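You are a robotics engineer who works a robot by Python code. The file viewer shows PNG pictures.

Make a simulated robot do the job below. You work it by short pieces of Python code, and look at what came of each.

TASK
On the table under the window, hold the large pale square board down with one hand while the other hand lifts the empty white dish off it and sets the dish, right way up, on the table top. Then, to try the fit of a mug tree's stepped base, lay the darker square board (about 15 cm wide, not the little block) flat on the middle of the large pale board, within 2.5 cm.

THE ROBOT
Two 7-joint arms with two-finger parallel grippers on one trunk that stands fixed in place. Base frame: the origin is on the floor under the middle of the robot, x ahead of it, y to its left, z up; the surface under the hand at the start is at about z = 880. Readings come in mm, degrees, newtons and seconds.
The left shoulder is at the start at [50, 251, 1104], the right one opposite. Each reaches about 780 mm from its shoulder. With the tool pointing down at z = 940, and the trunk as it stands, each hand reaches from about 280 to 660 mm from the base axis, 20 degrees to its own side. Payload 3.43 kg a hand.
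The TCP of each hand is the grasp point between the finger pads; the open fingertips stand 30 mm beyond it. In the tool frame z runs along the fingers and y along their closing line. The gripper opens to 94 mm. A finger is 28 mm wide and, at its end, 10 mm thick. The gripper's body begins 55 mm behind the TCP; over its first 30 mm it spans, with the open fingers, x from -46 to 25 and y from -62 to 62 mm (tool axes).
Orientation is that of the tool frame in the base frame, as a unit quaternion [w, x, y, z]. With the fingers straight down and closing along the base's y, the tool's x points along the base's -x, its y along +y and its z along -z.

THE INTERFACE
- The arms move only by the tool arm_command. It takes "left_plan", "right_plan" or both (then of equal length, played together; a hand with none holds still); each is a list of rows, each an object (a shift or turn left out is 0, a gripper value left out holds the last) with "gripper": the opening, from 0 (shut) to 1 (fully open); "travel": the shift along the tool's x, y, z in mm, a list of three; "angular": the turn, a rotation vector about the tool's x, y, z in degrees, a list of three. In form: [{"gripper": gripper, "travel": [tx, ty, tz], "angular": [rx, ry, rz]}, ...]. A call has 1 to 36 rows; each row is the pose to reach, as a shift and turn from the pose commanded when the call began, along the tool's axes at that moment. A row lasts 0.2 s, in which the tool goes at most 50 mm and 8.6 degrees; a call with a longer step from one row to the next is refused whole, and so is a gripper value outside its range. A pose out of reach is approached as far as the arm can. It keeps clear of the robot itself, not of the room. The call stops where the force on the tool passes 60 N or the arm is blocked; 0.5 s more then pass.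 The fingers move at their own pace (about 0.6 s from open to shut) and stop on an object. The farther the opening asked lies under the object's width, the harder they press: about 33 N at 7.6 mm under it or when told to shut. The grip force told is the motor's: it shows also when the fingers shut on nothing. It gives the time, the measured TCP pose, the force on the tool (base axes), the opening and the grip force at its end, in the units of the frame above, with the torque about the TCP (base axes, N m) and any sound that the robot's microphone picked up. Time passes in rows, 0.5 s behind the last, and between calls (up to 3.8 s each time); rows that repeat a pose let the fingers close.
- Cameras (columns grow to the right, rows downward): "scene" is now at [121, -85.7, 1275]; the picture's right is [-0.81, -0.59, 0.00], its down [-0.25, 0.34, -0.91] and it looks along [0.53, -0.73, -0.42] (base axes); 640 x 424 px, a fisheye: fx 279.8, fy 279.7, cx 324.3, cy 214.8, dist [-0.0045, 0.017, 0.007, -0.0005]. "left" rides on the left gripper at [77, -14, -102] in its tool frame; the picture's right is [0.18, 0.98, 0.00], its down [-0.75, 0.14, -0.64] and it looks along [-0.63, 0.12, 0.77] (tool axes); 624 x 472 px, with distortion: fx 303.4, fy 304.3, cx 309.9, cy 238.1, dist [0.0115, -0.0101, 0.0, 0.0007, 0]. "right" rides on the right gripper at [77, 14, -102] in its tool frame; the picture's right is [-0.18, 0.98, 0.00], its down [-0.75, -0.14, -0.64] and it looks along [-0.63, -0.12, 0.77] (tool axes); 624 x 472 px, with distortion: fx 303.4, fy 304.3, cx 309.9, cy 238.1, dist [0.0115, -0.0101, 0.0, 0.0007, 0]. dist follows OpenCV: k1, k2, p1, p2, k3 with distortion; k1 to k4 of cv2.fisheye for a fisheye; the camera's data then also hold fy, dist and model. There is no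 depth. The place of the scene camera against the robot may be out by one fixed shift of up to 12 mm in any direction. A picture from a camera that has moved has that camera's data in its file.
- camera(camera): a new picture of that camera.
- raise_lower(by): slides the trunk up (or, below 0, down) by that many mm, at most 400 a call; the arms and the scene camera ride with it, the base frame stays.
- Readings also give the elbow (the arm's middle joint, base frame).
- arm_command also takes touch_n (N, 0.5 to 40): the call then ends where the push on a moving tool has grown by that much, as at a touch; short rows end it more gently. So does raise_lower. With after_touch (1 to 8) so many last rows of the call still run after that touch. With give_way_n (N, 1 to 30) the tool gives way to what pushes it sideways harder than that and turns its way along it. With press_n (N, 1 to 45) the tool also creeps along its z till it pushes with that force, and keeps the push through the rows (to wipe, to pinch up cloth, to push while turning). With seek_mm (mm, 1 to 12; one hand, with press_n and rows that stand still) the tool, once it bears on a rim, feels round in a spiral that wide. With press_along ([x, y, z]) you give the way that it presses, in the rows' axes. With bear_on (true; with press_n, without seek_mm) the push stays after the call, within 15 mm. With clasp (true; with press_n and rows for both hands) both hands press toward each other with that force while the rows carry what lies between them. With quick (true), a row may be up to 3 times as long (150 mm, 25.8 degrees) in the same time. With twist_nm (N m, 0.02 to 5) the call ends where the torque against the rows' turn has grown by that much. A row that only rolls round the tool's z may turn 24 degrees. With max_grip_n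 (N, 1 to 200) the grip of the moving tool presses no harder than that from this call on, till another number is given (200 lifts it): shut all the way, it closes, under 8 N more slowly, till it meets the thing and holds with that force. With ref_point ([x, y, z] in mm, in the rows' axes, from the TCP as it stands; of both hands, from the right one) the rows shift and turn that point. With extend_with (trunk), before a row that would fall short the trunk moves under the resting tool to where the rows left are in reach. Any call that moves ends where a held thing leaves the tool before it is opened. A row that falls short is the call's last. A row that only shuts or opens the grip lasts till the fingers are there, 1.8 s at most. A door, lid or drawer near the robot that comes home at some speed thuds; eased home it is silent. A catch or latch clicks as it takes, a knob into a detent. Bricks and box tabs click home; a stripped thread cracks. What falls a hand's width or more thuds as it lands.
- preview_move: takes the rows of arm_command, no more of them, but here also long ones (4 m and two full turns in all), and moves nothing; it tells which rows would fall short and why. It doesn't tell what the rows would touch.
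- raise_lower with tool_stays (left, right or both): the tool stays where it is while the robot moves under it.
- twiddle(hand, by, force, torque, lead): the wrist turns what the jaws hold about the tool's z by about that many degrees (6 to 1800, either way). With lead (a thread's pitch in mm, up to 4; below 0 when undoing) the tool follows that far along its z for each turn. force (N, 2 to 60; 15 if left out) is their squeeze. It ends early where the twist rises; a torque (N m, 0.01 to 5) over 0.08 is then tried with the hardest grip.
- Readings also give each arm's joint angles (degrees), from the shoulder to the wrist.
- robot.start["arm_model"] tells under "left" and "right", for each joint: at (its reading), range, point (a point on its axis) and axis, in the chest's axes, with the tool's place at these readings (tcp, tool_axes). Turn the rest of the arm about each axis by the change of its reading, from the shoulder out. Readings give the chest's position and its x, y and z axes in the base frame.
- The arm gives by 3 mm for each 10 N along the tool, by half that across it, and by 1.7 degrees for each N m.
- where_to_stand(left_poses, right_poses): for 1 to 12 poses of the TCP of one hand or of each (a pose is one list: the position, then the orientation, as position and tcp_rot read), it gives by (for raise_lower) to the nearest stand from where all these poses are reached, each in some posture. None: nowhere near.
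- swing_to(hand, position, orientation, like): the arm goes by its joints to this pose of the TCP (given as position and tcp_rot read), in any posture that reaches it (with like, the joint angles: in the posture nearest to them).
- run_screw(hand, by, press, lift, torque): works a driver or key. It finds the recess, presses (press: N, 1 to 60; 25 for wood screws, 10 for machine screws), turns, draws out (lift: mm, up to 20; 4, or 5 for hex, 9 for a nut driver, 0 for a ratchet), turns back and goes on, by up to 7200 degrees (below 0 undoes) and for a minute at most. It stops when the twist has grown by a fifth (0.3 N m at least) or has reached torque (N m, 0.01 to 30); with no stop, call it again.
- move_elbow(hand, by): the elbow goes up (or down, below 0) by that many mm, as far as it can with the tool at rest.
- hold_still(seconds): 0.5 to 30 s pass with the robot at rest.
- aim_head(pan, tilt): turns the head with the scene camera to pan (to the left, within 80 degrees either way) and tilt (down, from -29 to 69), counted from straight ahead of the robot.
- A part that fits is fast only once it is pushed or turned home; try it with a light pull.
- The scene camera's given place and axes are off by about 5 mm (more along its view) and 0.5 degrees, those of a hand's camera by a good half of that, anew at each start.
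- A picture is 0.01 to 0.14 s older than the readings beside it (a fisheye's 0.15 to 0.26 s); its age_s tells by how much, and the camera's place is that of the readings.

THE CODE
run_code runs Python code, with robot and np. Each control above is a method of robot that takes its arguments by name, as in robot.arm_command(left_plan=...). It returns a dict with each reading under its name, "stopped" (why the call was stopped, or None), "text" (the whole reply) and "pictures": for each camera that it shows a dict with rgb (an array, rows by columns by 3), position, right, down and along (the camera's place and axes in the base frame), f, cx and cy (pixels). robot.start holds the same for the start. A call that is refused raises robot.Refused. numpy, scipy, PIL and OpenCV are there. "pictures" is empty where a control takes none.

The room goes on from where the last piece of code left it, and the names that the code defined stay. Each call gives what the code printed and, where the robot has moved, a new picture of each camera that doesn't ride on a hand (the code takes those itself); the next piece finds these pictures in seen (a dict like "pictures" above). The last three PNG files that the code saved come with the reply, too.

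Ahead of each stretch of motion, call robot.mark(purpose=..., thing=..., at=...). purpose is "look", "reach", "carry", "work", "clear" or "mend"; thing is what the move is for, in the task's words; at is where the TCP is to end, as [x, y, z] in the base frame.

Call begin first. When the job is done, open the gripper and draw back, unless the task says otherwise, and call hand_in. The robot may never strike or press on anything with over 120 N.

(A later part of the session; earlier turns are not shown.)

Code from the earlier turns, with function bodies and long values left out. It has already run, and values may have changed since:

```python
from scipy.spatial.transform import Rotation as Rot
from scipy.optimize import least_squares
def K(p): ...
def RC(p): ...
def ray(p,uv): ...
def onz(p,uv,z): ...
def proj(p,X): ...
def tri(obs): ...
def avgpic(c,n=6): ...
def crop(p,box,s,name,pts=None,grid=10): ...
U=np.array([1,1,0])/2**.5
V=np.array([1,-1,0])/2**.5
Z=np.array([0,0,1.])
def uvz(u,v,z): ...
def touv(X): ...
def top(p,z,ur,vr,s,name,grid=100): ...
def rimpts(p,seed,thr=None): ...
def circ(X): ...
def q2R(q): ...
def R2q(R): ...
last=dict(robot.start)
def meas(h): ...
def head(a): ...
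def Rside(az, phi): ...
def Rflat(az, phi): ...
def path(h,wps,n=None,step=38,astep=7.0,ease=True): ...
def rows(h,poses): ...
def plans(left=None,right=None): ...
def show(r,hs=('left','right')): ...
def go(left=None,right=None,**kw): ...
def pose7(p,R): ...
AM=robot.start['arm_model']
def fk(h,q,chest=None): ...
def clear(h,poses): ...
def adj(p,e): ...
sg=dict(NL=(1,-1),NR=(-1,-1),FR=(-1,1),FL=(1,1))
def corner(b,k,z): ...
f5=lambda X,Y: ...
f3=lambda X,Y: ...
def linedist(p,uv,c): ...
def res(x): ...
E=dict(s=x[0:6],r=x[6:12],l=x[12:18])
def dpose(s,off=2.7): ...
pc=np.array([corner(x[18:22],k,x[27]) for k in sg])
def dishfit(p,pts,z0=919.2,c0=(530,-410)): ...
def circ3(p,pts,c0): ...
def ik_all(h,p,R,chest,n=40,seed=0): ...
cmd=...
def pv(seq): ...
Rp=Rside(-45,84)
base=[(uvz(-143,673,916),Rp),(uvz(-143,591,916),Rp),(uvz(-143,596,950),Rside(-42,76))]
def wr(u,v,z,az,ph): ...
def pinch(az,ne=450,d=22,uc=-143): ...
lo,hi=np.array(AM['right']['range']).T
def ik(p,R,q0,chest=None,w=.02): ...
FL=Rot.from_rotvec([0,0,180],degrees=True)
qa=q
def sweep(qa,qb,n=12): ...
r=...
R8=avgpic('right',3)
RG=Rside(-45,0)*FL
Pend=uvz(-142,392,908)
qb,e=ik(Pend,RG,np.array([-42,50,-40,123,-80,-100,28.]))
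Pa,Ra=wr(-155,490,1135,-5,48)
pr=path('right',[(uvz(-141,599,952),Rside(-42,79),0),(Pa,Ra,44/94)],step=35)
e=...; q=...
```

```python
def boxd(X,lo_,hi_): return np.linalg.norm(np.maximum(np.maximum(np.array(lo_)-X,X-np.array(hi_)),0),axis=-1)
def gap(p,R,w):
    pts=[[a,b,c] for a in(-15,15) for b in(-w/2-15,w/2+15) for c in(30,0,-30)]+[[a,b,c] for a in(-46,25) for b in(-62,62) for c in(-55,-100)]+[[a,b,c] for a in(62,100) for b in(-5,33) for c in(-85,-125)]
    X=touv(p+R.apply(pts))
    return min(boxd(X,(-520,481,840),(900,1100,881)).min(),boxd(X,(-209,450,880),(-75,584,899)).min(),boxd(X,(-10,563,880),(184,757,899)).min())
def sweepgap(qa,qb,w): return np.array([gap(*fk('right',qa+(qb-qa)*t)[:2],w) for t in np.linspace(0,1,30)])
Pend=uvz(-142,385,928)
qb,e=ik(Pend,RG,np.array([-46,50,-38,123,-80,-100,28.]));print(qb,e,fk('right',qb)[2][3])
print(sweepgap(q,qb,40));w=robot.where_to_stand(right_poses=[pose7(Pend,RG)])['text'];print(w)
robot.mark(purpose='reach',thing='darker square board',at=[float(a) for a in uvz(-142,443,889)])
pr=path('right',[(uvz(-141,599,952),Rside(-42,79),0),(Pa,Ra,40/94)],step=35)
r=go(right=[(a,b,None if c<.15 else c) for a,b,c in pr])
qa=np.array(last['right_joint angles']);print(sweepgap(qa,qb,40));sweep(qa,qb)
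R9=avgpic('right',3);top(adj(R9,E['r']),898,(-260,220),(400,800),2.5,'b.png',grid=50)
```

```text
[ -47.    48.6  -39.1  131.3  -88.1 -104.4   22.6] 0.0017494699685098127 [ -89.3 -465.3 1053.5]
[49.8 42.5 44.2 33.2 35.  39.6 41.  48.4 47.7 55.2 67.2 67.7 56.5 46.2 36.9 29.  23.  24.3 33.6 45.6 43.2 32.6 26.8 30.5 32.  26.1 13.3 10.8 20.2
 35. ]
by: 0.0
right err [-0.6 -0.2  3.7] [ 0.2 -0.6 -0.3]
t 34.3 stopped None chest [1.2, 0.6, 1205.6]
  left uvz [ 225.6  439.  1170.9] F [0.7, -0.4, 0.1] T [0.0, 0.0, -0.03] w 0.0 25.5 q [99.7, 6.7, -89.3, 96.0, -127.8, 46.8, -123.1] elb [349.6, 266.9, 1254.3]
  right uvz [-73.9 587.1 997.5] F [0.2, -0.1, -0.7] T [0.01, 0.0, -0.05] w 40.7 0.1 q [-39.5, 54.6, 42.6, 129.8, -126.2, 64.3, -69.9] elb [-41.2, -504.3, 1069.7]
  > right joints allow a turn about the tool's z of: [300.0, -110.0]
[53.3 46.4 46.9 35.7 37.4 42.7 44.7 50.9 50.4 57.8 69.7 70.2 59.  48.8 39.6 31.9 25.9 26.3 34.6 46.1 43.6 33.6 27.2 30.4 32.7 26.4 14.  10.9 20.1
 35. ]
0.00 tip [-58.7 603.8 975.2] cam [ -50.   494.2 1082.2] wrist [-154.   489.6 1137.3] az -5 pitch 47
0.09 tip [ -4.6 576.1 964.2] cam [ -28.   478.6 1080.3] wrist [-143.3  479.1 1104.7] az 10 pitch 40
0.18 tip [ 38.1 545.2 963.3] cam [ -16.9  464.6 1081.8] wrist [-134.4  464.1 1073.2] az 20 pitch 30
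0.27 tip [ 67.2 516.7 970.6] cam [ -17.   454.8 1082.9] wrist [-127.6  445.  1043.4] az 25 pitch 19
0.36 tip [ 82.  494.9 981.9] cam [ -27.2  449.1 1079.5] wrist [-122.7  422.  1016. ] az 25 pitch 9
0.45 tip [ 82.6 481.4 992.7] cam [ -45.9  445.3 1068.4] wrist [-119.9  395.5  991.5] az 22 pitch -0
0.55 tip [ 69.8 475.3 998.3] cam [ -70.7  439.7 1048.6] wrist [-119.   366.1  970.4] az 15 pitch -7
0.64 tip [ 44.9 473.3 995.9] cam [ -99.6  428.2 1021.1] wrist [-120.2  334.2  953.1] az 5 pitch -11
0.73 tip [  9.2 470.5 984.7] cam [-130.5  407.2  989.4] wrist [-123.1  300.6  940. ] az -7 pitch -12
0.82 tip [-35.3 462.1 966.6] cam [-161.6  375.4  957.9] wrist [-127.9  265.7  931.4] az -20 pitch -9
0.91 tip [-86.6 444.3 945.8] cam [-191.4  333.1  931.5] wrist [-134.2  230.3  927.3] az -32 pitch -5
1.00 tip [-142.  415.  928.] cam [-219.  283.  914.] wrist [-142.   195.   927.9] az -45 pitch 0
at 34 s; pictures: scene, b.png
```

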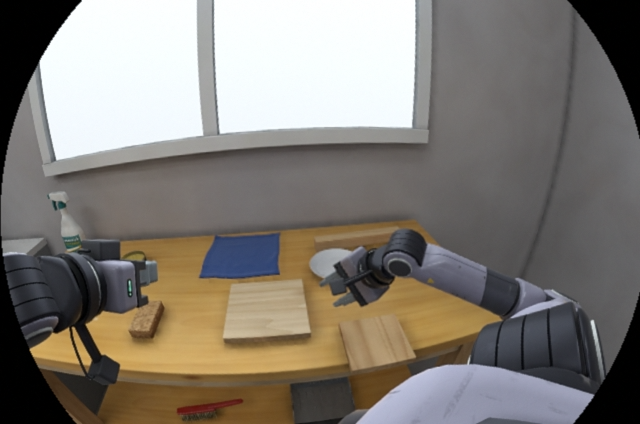

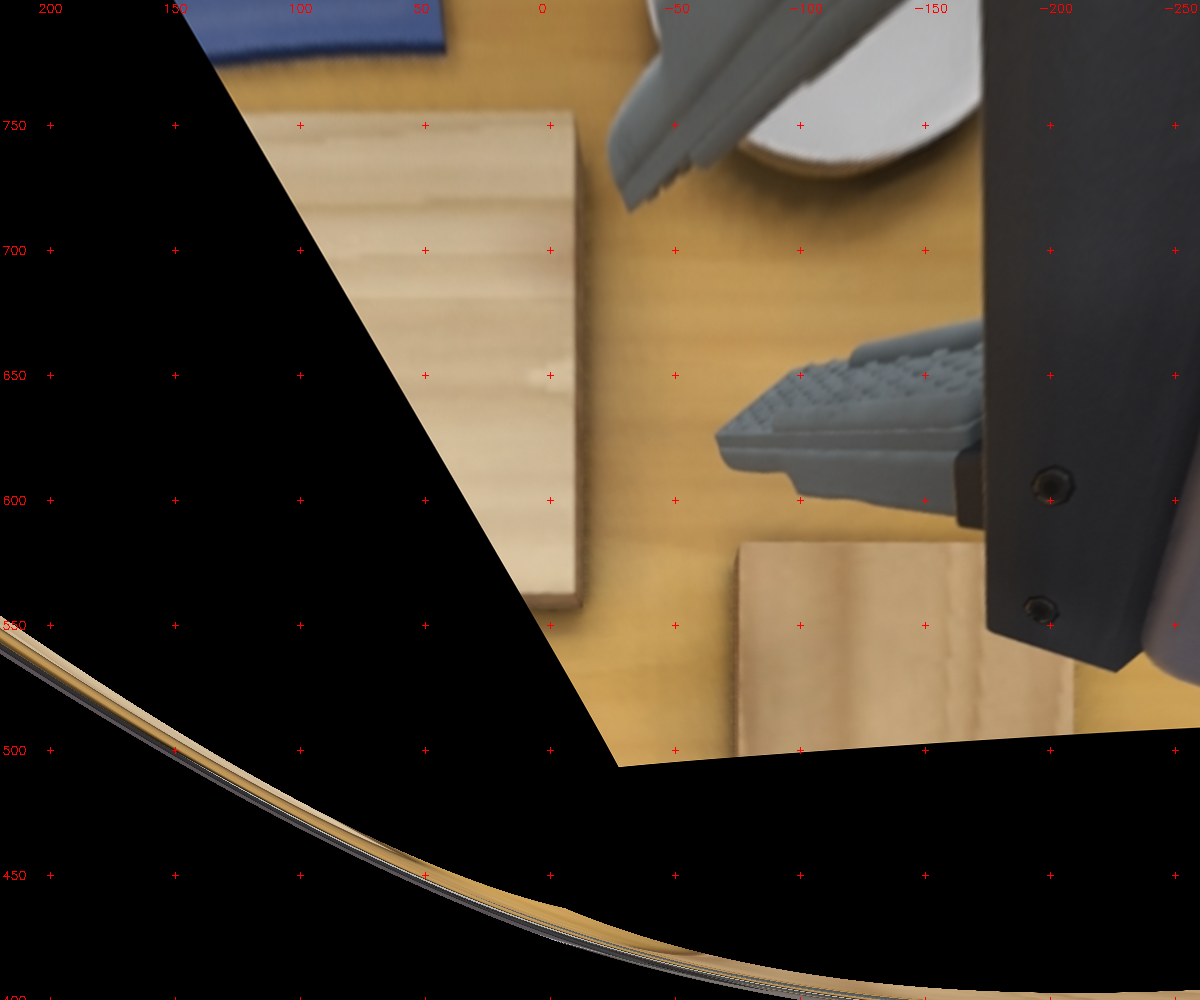

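```python
Pend=uvz(-142,382,940)
qb,e=ik(Pend,RG,np.array([-46,50,-40,133,-85,-104,22.]));print(qb,e,fk('right',qb)[2][3])
g=sweepgap(qa,qb,40);print(g);w=robot.where_to_stand(right_poses=[pose7(Pend,RG)])['text'];print(w)
if g.min()>18:
    try:
        r=robot.swing_to(hand='right',position=[float(a) for a in Pend],orientation=R2q(RG),like=[float(a) for a in qb]);last.update(r);show(r)
        cmd['right']=meas('right');print(meas('right')[0]-Pend,(meas('right')[1]*RG.inv()).as_rotvec(degrees=True))
        R10=avgpic('right',3);crop(R10,(0,0,624,472),2,'a.png',grid=20)
    except robot.Refused as ex: print('refused',ex)
```

```text
[ -47.2   50.   -40.4  133.9  -88.7 -106.1   21. ] 0.0005774182284846163 [ -86.  -470.2 1057.6]
[53.3 46.8 47.5 36.5 39.5 44.5 47.5 52.7 53.7 62.4 75.  75.7 65.3 55.8 47.4 40.1 34.7 35.3 42.1 52.3 54.  44.7 38.9 39.8 45.2 39.1 26.6 23.2 26.7
 38.5]
by: 0.0
t 39.0 stopped None chest [1.2, 0.6, 1205.3]
  left uvz [ 225.6  439.  1170.9] F [0.4, 0.6, -0.5] T [0.02, 0.03, 0.04] w 0.0 25.4 q [99.7, 6.7, -89.2, 96.0, -127.8, 46.8, -123.1] elb [349.6, 266.9, 1254.3]
  right uvz [-142.   382.1  939.2] F [-0.1, 0.0, 0.4] T [0.03, 0.03, 0.01] w 40.7 0.1 q [-48.1, 49.0, -38.9, 134.0, -89.3, -104.9, 20.5] elb [-90.9, -467.0, 1053.9]
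[ 0.1 -0.1 -0.8] [-0.2  0.   0.2]
at 39 s; pictures: scene, a.png
```

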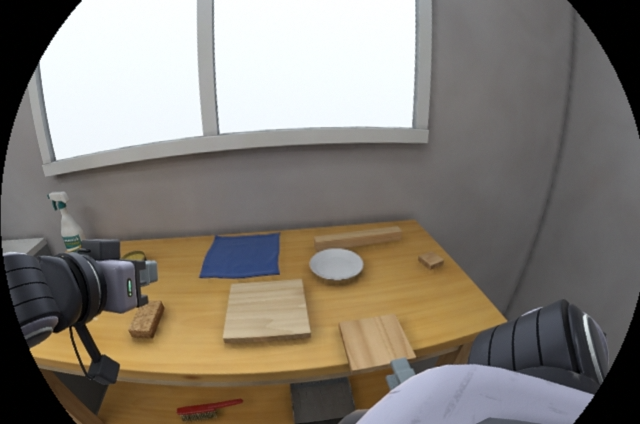

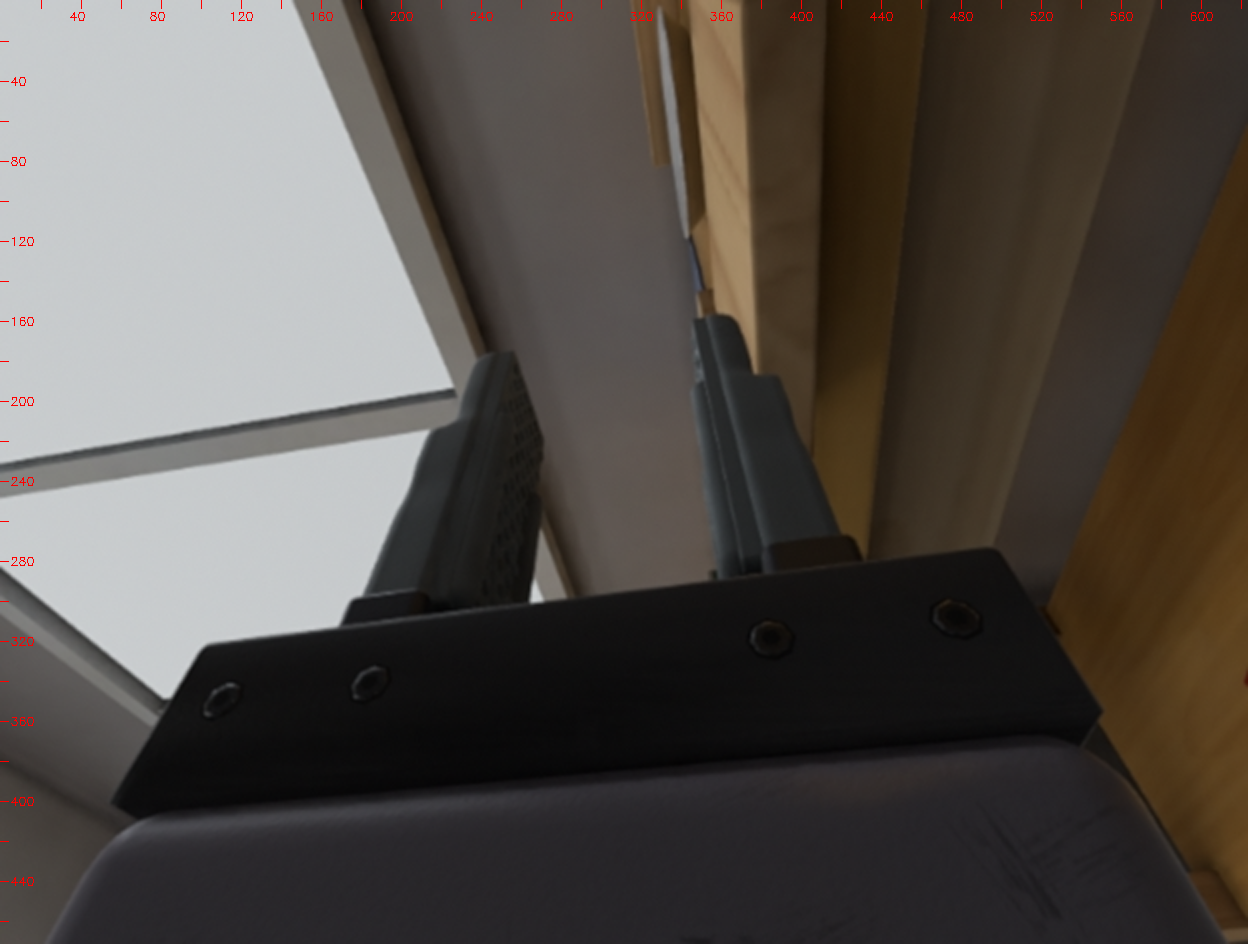

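```python
def onv(p,uv,v):
    d=ray(p,uv);o=np.array(p['position']);return touv(o+d*((v-o@V)/(d@V))[:,None])
pa=adj(R10,E['r'])
a=onv(pa,[(371.5,20),(374.5,100),(377,160)],450);b=onv(pa,[(412,20),(409.5,100),(407.5,160)],450);print(a,b)
zc=float(np.clip((a[:,2].mean()+b[:,2].mean())/2,888,891));print(zc)
PG=uvz(-142,440,zc+.5)
pr=[(a,b,None) for a,b,c in path('right',[(uvz(-142,408,zc+2),RG),(PG,RG)],n=8)]
clear('right',pr);t=robot.preview_move(**plans(right=pr))['text'];print(t)
if 'every row' in t:
    robot.mark(purpose='reach',thing='darker square board',at=[float(a) for a in PG])
    r=go(right=pr)
    R11=avgpic('right',3);crop(R11,(0,0,624,472),2,'a.png',grid=20)
```

```text
[[-201.9  450.   898.2]
 [-167.5  450.   898.3]
 [-133.3  450.   898.3]] [[-198.6  450.   880.3]
 [-164.1  450.   880.3]
 [-130.1  450.   880.5]]
889.2988578511765
tcp [-142.   383.3  931. ] tipz 901 body [-96.3 298.3 868.7] cam [-219.3  281.5  917. ] g None
tcp [-142.   386.7  917.5] tipz 888 body [-96.3 301.7 855.3] cam [-219.2  284.9  903.5] g None
tcp [-142.   392.9  903.8] tipz 874 body [-96.2 308.  841.6] cam [-219.1  291.1  889.8] g None
tcp [-142.   400.7  894.6] tipz 865 body [-96.1 315.7 832.5] cam [-219.1  298.8  880.6] g None
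tcp [-142.   409.5  891.1] tipz 861 body [-96.  354.5 829.1] cam [-219.   307.5  877.1] g None
tcp [-142.   421.3  890.2] tipz 860 body [-96.  366.3 828.2] cam [-219.   319.3  876.2] g None
tcp [-142.   432.9  889.9] tipz 860 body [-96.  377.9 827.9] cam [-219.   330.9  875.9] g None
tcp [-142.   440.   889.8] tipz 860 body [-96.  385.  827.8] cam [-219.   338.   875.8] g None
every row is in reach
right err [0.7 1.1 1.4] [ 0.   0.1 -0. ]
t 40.9 stopped None chest [1.2, 0.6, 1205.3]
  left uvz [ 225.6  439.  1170.9] F [0.3, 0.1, -0.1] T [0.0, -0.02, -0.06] w 0.0 25.1 q [99.7, 6.7, -89.2, 96.0, -127.8, 46.8, -123.1] elb [349.6, 266.9, 1254.3]
  right uvz [-140.7  439.7  891.2] F [-0.9, 0.2, -0.7] T [0.02, -0.01, 0.01] w 40.7 0.0 q [-41.8, 50.0, -32.9, 122.9, -78.2, -97.5, 28.2] elb [-69.6, -472.5, 1044.5]
  > right joints allow a turn about the tool's z of: [140.0, -200.0]
at 41 s; pictures: scene, a.png
```

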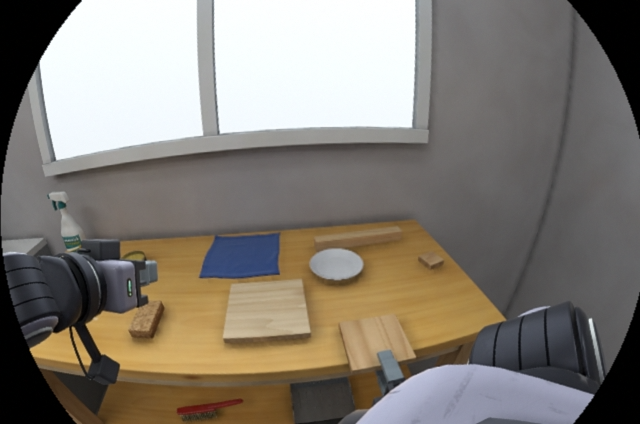

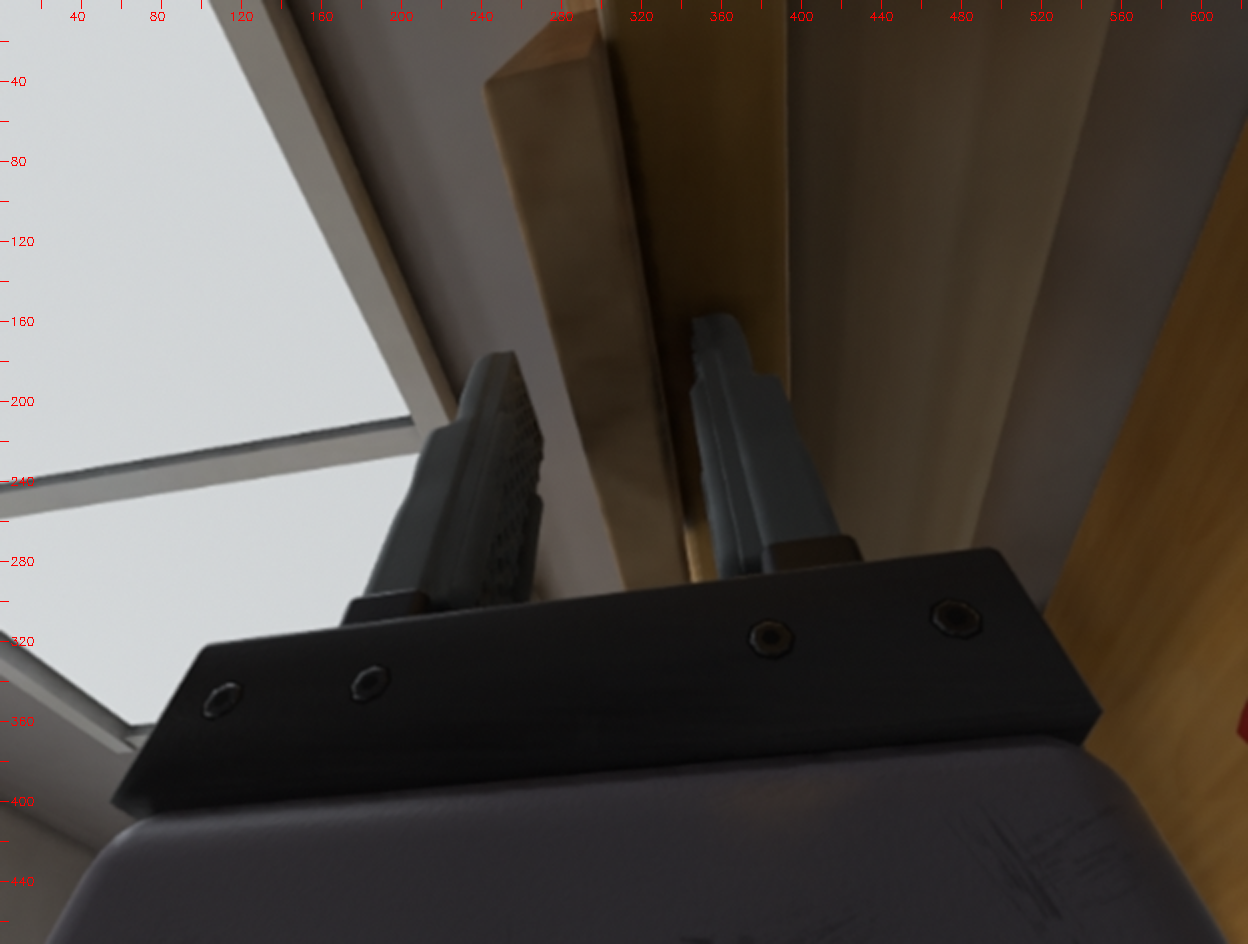

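```python
pa=adj(R11,E['r']);cn=onv(pa,[(241,41),(294,29),(311,293),(343,290)],450);print(cn)
def RGp(phi): return Rside(-45,phi)*FL
PP=uvz(88.3,591,947)
seq=[(PG+35*Z,RG),(uvz(-40,510,958),RGp(7)),(PP+14*Z,RGp(16)),(PP,RGp(16)),(uvz(88,604,945),RGp(45)),(uvz(88,560,955),RGp(45))]
t=pv(seq);print(t)
if abs(cn[0,0]+209)<5:
    p,R=cmd['right']
    r=go(right=[(p-1.0*Z,R,0)]*5)
    if 13<r['right_gripper_width']<21:
        robot.mark(purpose='carry',thing='darker square board',at=[float(a) for a in PP])
        p,R=cmd['right']
        r=go(right=[(p+uvz(h*h/200,0,h),R,None) for h in(3,10,21,31,36)])
    R12=avgpic('right',3);crop(R12,(0,0,624,472),2,'a.png',grid=20)
```

```text
[[-209.6  450.   896.7]
 [-209.6  450.   880.3]
 [ -89.7  450.   897.1]
 [ -88.9  450.   879.3]]
every row is in reach
right err [0.7 1.9 1.5] [ 0.   0.1 -0. ]
t 42.5 stopped None chest [1.2, 0.6, 1205.3]
  left uvz [ 225.6  439.  1170.9] F [-1.1, -0.1, -0.9] T [-0.01, -0.01, 0.03] w 0.0 25.1 q [99.7, 6.7, -89.2, 96.0, -127.8, 46.8, -123.1] elb [349.6, 266.9, 1254.3]
  right uvz [-140.1  439.1  890.3] F [0.1, 0.6, -0.1] T [-0.03, -0.05, 0.03] w 18.2 33.3 q [-41.7, 49.7, -33.1, 122.7, -78.5, -97.5, 28.2] elb [-70.3, -470.5, 1045.0]
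  > left_mean force: [-0.05, 0.08, -0.21]
  > right_mean force: [-0.29, 0.28, 0.11]
  > right joints allow a turn about the tool's z of: [140.0, -200.0]
right err [1.1 0.1 1.6] [ 0.1  0.3 -0.2]
t 43.8 stopped None chest [1.3, 0.5, 1205.3]
  left uvz [ 225.6  439.1 1170.9] F [0.3, -0.3, -0.5] T [0.01, -0.01, 0.06] w 0.0 25.8 q [99.7, 6.7, -89.2, 96.0, -127.8, 46.8, -123.1] elb [349.6, 266.9, 1254.3]
  right uvz [-134.7  440.7  926.4] F [-0.3, -0.8, -1.6] T [0.09, 0.1, -0.01] w 18.2 33.7 q [-44.1, 52.9, -30.7, 131.0, -77.1, -99.2, 23.2] elb [-70.4, -480.7, 1059.2]
  > right joints allow a turn about the tool's z of: [150.0, -200.0]
at 44 s; pictures: scene, a.png
```

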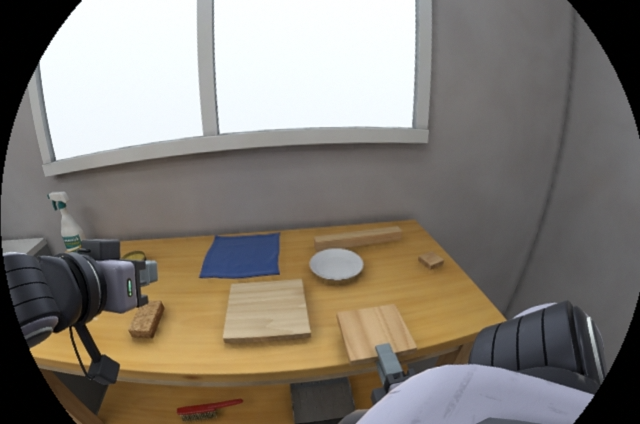

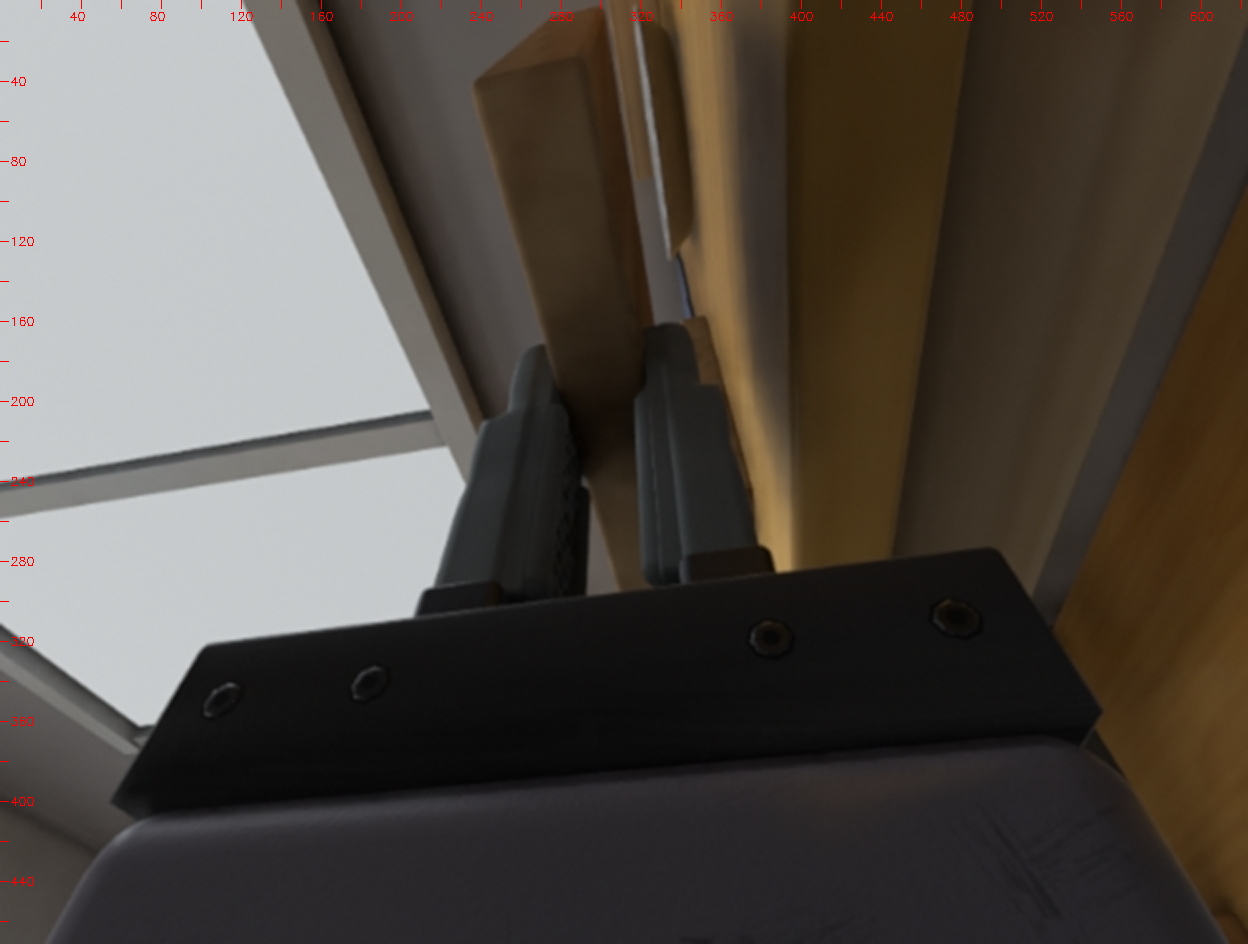

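```python
BRD=np.array([[1.9+a,9,c] for a in(-67,67) for c in(10.9,144.9)])
PP=uvz(89,591,947)
pr=[(a,b,None) for a,b,c in path('right',[(uvz(-45,492,954),RGp(4)),(uvz(62,572,966),RGp(13.5)),(PP+11*Z,RGp(16))],step=30)]
for p,R,g in pr:
    B=touv(p+R.apply(BRD));body=touv(p+R.apply([0,62,-55]));print(touv(p),'board low %.0f'%B[:,2].min(),'body',body)
t=robot.preview_move(**plans(right=pr))['text'];print(t)
if 'every row' in t:
    robot.mark(purpose='carry',thing='darker square board',at=[float(a) for a in PP])
    r=go(right=pr)
    R13=avgpic('right',3);S13=avgpic('scene',4);p,R=meas('right');B=p+R.apply(BRD);Bt=p+R.apply(BRD*[1,-1,1]);print(touv(B))
    crop(R13,(0,0,624,472),2,'a.png',proj(adj(R13,E['r']),np.r_[B,Bt,pc]),grid=20);crop(S13,(190,250,340,380),7,'b.png',proj(adj(S13,E['s']),np.r_[Bt,pc]))
```

```text
[-124.4  445.7  929.3] board low 919 body [-124.4  390.2  867.8]
[-104.7  456.2  937. ] board low 925 body [-104.7  399.8  876.3]
[-80.4 470.1 945.3] board low 930 body [-80.4 412.5 885.7]
[-56.3 484.8 951.8] board low 934 body [-56.3 426.1 893.3]
[-32.6 500.4 956.1] board low 934 body [-32.6 440.1 899.2]
[ -9.2 517.4 959.8] board low 933 body [ -9.2 455.1 905.1]
[ 14.  535.3 962.9] board low 931 body [ 14.  471.  910.5]
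[ 37.  553.2 965.1] board low 928 body [ 37.  487.2 915. ]
[ 60.1 570.6 966. ] board low 924 body [ 60.1 502.8 918.3]
[ 78.6 583.8 962.1] board low 916 body [ 78.6 514.6 916.5]
[ 89. 591. 958.] board low 909 body [ 89.  521.  913.6]
every row is in reach
right err [-1.4 -1.4 -1.1] [ 0.4 -0.  -0.1]
t 47.1 stopped None chest [1.3, 0.5, 1205.5]
  left uvz [ 225.7  439.1 1170.8] F [-0.1, -0.4, -0.2] T [0.01, -0.05, 0.02] w 0.0 25.2 q [99.7, 6.7, -89.3, 96.0, -127.8, 46.8, -123.1] elb [349.6, 266.9, 1254.3]
  right uvz [ 87.  591.  956.9] F [0.6, 0.3, -2.2] T [0.09, 0.11, 0.01] w 18.2 32.8 q [11.0, 28.6, -28.4, 112.4, -40.4, -86.5, -17.7] elb [116.6, -384.9, 946.3]
  > right joints allow a turn about the tool's z of: [140.0, -230.0]
[[152.1 599.1 945.5]
 [152.  727.7 908.1]
 [ 18.1 598.8 944.9]
 [ 18.  727.5 907.4]]
at 47 s; pictures: scene, a.png, b.png
```

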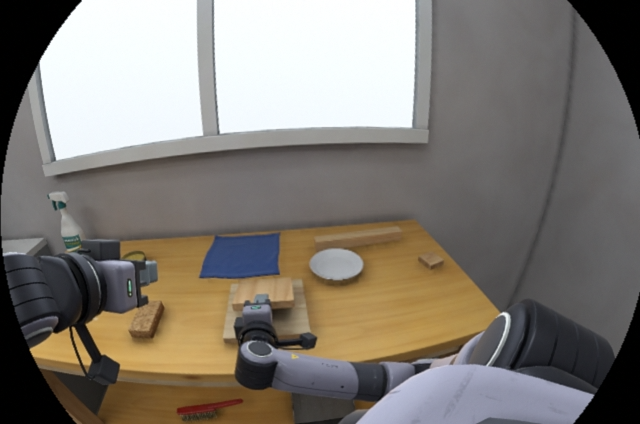

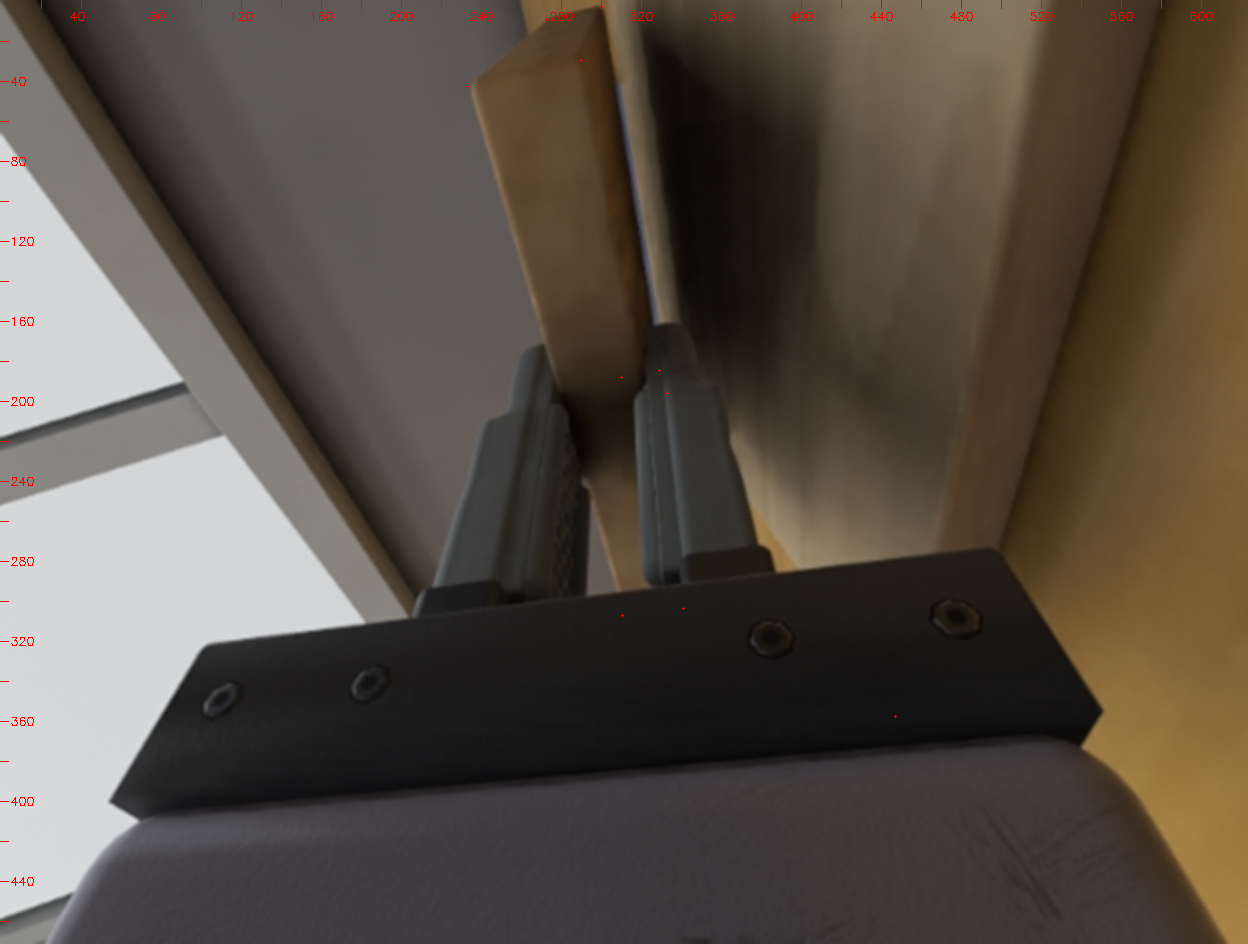

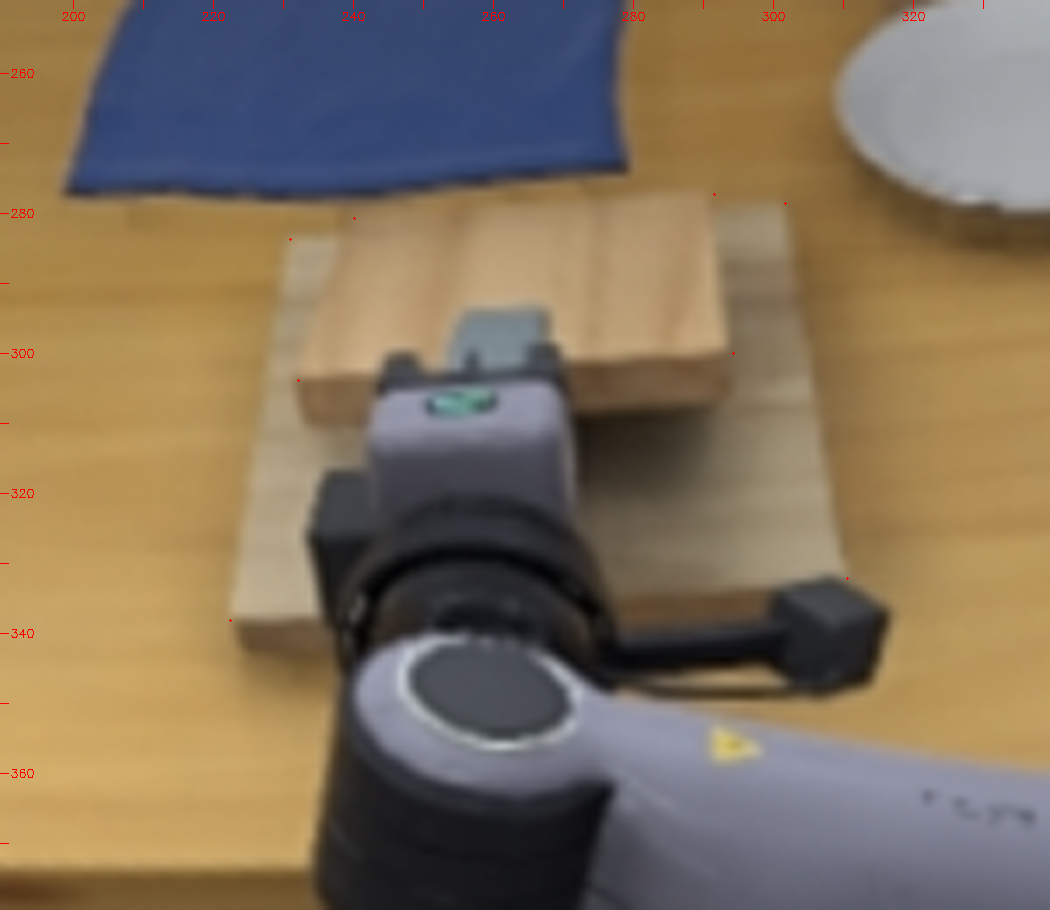

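```python
p,R=cmd['right']
r=go(right=[(p-Z*h+U*min(2,h/2.5),R,None) for h in(2.5,5,7,8.5,10,11.5,13)],touch_n=2)
p,R=meas('right');B=p+R.apply(BRD);print(touv(B))
R14=avgpic('right',3);crop(R14,(200,0,560,320),3,'a.png',grid=20)
```

```text
right err [-1.6 -1.4  3. ] [-0.3 -0.3 -0.1]
t 49.2 stopped stopped in row 7 (right hand): the force on the tool changed by as much as was asked; the commanded pose now lies on the row's line, as far along as the tool got chest [1.2, 0.6, 1205.5]
  left uvz [ 225.6  439.  1170.9] F [0.3, -0.3, -0.1] T [-0.01, -0.03, -0.01] w 0.0 25.4 q [99.7, 6.7, -89.3, 96.0, -127.8, 46.8, -123.1] elb [349.6, 266.9, 1254.3]
  right uvz [ 88.8 590.9 948. ] F [-0.4, -0.5, 0.1] T [-0.02, -0.03, 0.03] w 18.2 33.2 q [10.7, 28.1, -29.2, 110.3, -42.0, -85.3, -15.9] elb [115.3, -380.9, 943.6]
  > right joints allow a turn about the tool's z of: [140.0, -230.0]
  > stopped in row 7 (right hand): the force on the tool changed by as much as was asked; the commanded pose now lies on the row's line, as far along as the tool got
[[153.9 599.1 936.4]
 [153.7 728.2 900.5]
 [ 19.9 598.8 936.4]
 [ 19.7 727.9 900.4]]
at 49 s; pictures: scene, a.png
```

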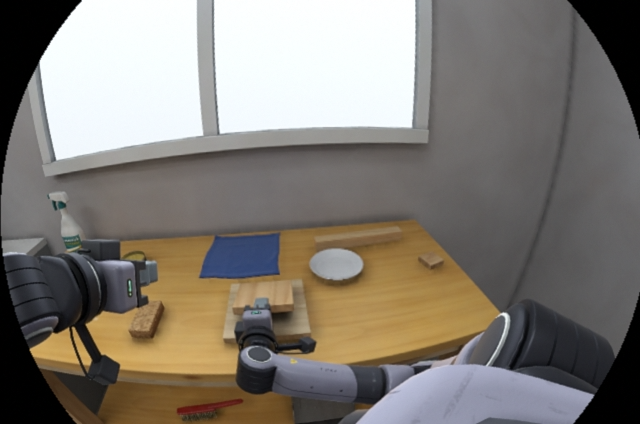

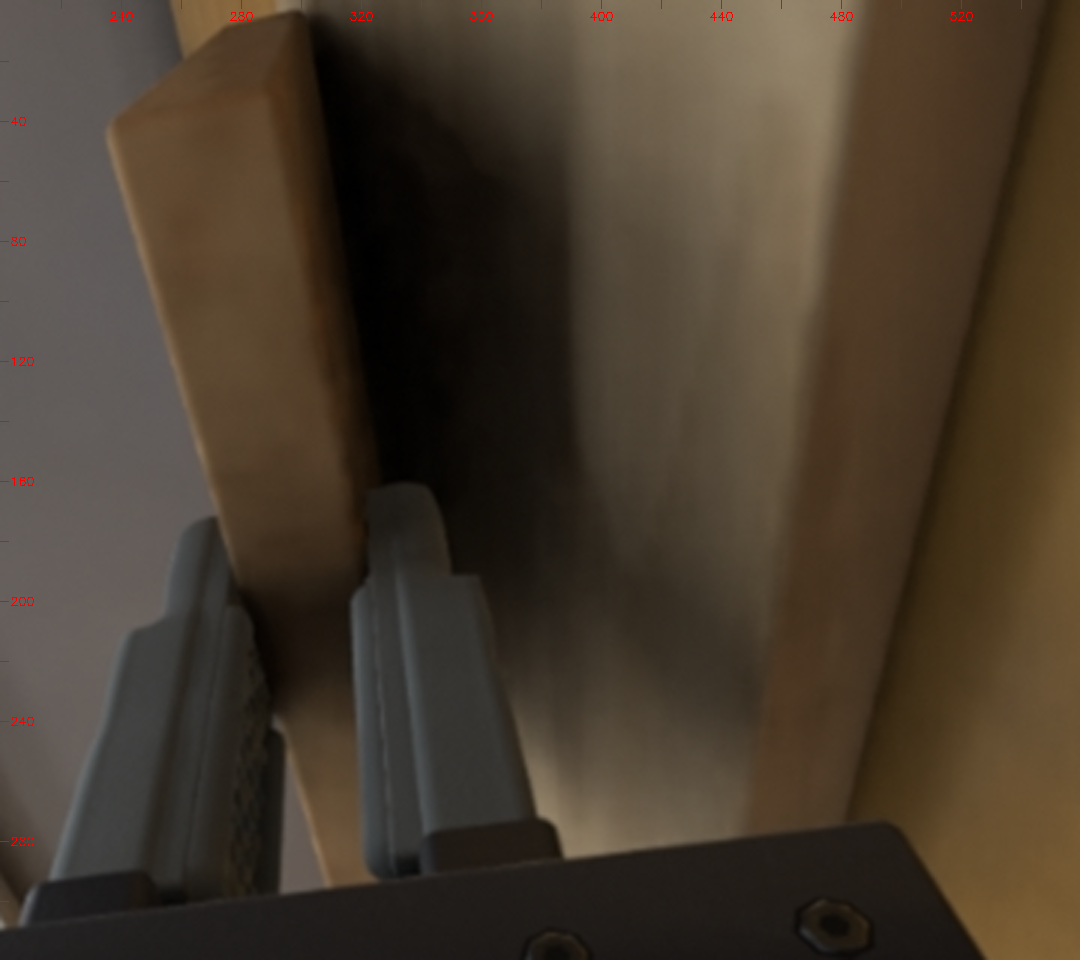

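```python
p,R=cmd['right'];W=46
def tip(v,zc_,phi):   # lower finger: inner tip at v, outer tip corner at height zc_
    R=RGp(phi);a=touv(R.apply([0,W/2,30]));c=touv(R.apply([0,W/2+10,30]))
    return (uvz(89.5,v-a[1],zc_-c[2]),R,W/94)
robot.mark(purpose='carry',thing='darker square board',at=[float(a) for a in tip(602,901,45)[0]])
r=go(right=[(p,R,w/94) for w in(23,30,38,46)])
if r['right_gripper_width']>42:
    pr=[tip(613.3,907.5,18.5),tip(612.3,906,24),tip(610.5,904.5,30),tip(608,903,36),tip(605,902,41.5),tip(602,901.3,45)]
    for a,b,c in pr: print(touv(a),touv(a+b.apply([0,62,-55])),touv(a+b.apply([0,W/2+16,9])))
    t=robot.preview_move(**plans(right=pr))['text'];print(t)
    if 'every row' in t: r=go(right=pr)
R15=avgpic('right',3);S15=avgpic('scene',4)
tg=np.array([corner([87.3,659.7,0,134],k,916.5) for k in sg])
crop(R15,(0,0,624,472),2,'a.png',proj(adj(R15,E['r']),np.r_[tg,pc]),grid=20);crop(S15,(190,250,340,380),7,'b.png',proj(adj(S15,E['s']),np.r_[tg,pc]))
p,R=meas('right');print(touv(p+R.apply([[0,W/2,30],[0,W/2+10,30]])))
```

```text
right err [0.1 0.  0.4] [0.4 0.3 0.1]
t 50.9 stopped None chest [1.3, 0.5, 1205.5]
  left uvz [ 225.6  439.  1170.9] F [0.3, -0.5, 0.0] T [0.02, -0.02, 0.01] w 0.0 25.7 q [99.7, 6.7, -89.3, 96.0, -127.8, 46.8, -123.1] elb [349.6, 266.9, 1254.3]
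  right uvz [ 88.9 590.9 948.4] F [-0.4, 0.1, -0.7] T [0.0, -0.02, -0.02] w 45.7 0.1 q [10.8, 28.1, -29.0, 110.6, -41.3, -85.4, -16.4] elb [115.3, -380.9, 943.6]
  > left_mean force: [-0.27, -0.12, -0.07]
  > right_mean force: [-0.18, 0.07, -0.52]
  > right joints allow a turn about the tool's z of: [140.0, -230.0]
[ 89.5 592.1 948.3] [ 89.5 520.3 907. ] [ 89.5 588.3 908.5]
[ 89.5 594.2 948.3] [ 89.5 518.8 914.1] [ 89.5 586.6 909.1]
[ 89.5 596.  948.1] [ 89.5 517.4 921.9] [ 89.5 584.3 909.8]
[ 89.5 597.2 947.3] [ 89.5 516.3 929.5] [ 89.5 581.6 910.5]
[ 89.5 597.8 946.6] [ 89.5 515.5 936.6] [ 89.5 578.7 911.4]
[ 89.5 597.1 945.8] [ 89.5 514.3 940.9] [ 89.5 575.8 911.9]
every row is in reach
right err [ 2.   0.7 -0.1] [ 0.8  0.2 -0.1]
t 52.4 stopped None chest [1.3, 0.6, 1205.5]
  left uvz [ 225.6  439.  1170.9] F [-0.1, -0.7, -0.3] T [0.01, 0.01, -0.03] w 0.0 25.1 q [99.7, 6.7, -89.3, 96.0, -127.8, 46.8, -123.0] elb [349.6, 266.9, 1254.3]
  right uvz [ 91.4 598.  945.7] F [0.0, 0.7, -0.3] T [-0.03, 0.0, -0.01] w 45.7 0.4 q [18.8, 24.2, -15.8, 111.0, -9.8, -99.0, -33.6] elb [154.1, -365.4, 953.0]
  > right joints allow a turn about the tool's z of: [110.0, -180.0]
[[ 91.7 602.5 908.2]
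 [ 91.8 595.3 901.2]]
at 52 s; pictures: scene, a.png, b.png
```

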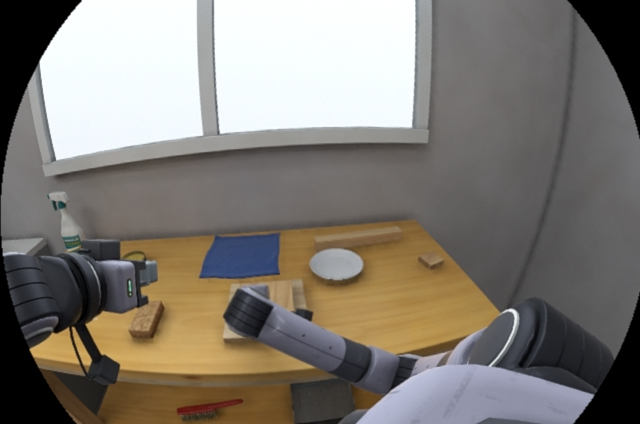

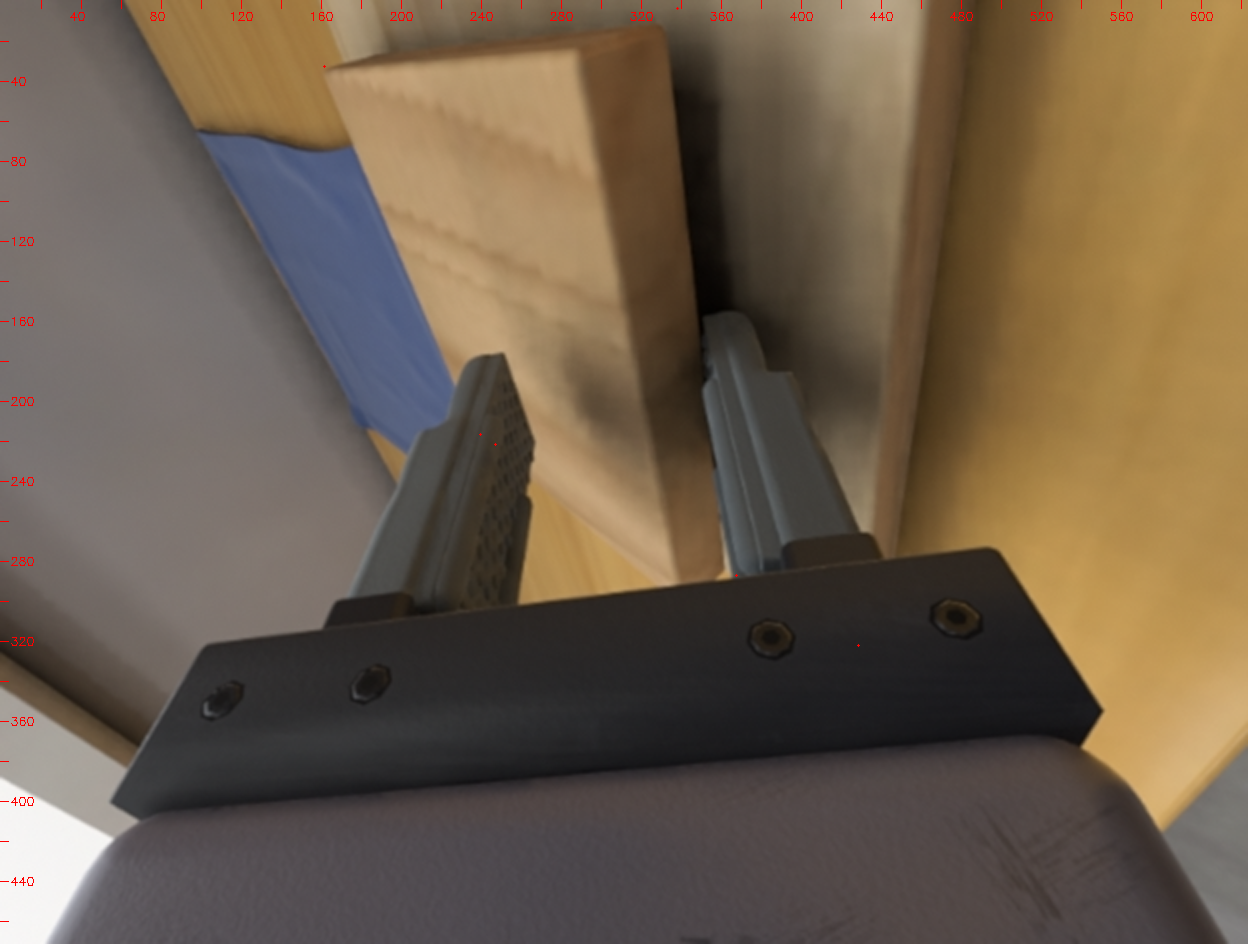

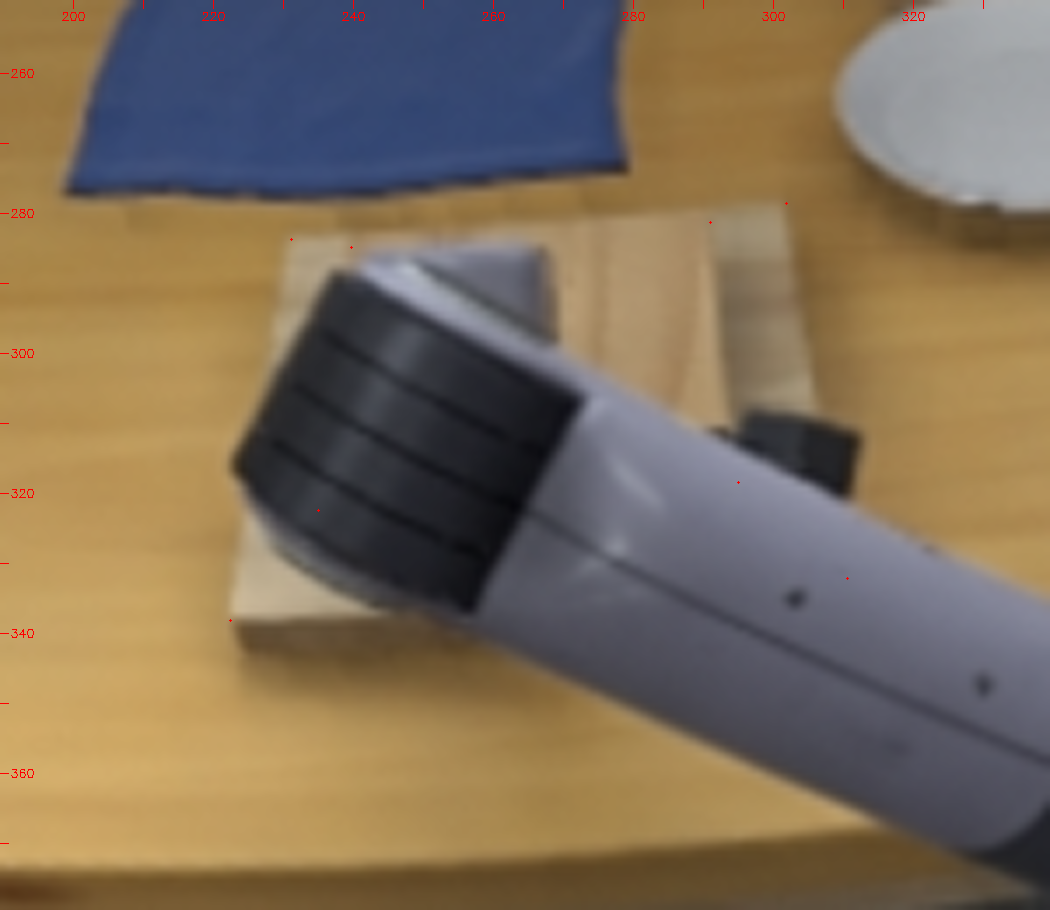

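```python
robot.mark(purpose='clear',thing='darker square board',at=[float(a) for a in tip(576,903,45)[0]])
pr=[tip(599.5,900,46)[:2]+(None,),tip(596.5,899.5,47)[:2]+(None,),tip(593.5,899.5,47)[:2]+(None,),tip(590,899.5,47)[:2]+(None,),tip(584,900.5,47)[:2]+(None,),tip(576,904,46)[:2]+(None,)]
r=go(right=pr)
R16=avgpic('right',3)
crop(R16,(0,0,624,472),2,'a.png',proj(adj(R16,E['r']),np.r_[tg,pc]),grid=20)
```

```text
right err [ 0.7 -0.2  0.6] [ 0.5  0.3 -0.2]
t 54.0 stopped None chest [1.2, 0.6, 1205.5]
  left uvz [ 225.7  439.  1170.9] F [-0.4, -0.8, 0.6] T [-0.01, 0.01, 0.0] w 0.0 25.4 q [99.7, 6.7, -89.3, 96.0, -127.8, 46.8, -123.1] elb [349.6, 266.9, 1254.3]
  right uvz [ 89.8 572.3 949.1] F [-0.4, 0.5, 0.8] T [-0.02, 0.01, 0.0] w 46.0 0.0 q [17.4, 23.2, -17.1, 115.4, -10.9, -103.3, -33.2] elb [151.8, -363.2, 947.7]
  > right joints allow a turn about the tool's z of: [90.0, -190.0]
at 54 s; pictures: scene, a.png
```

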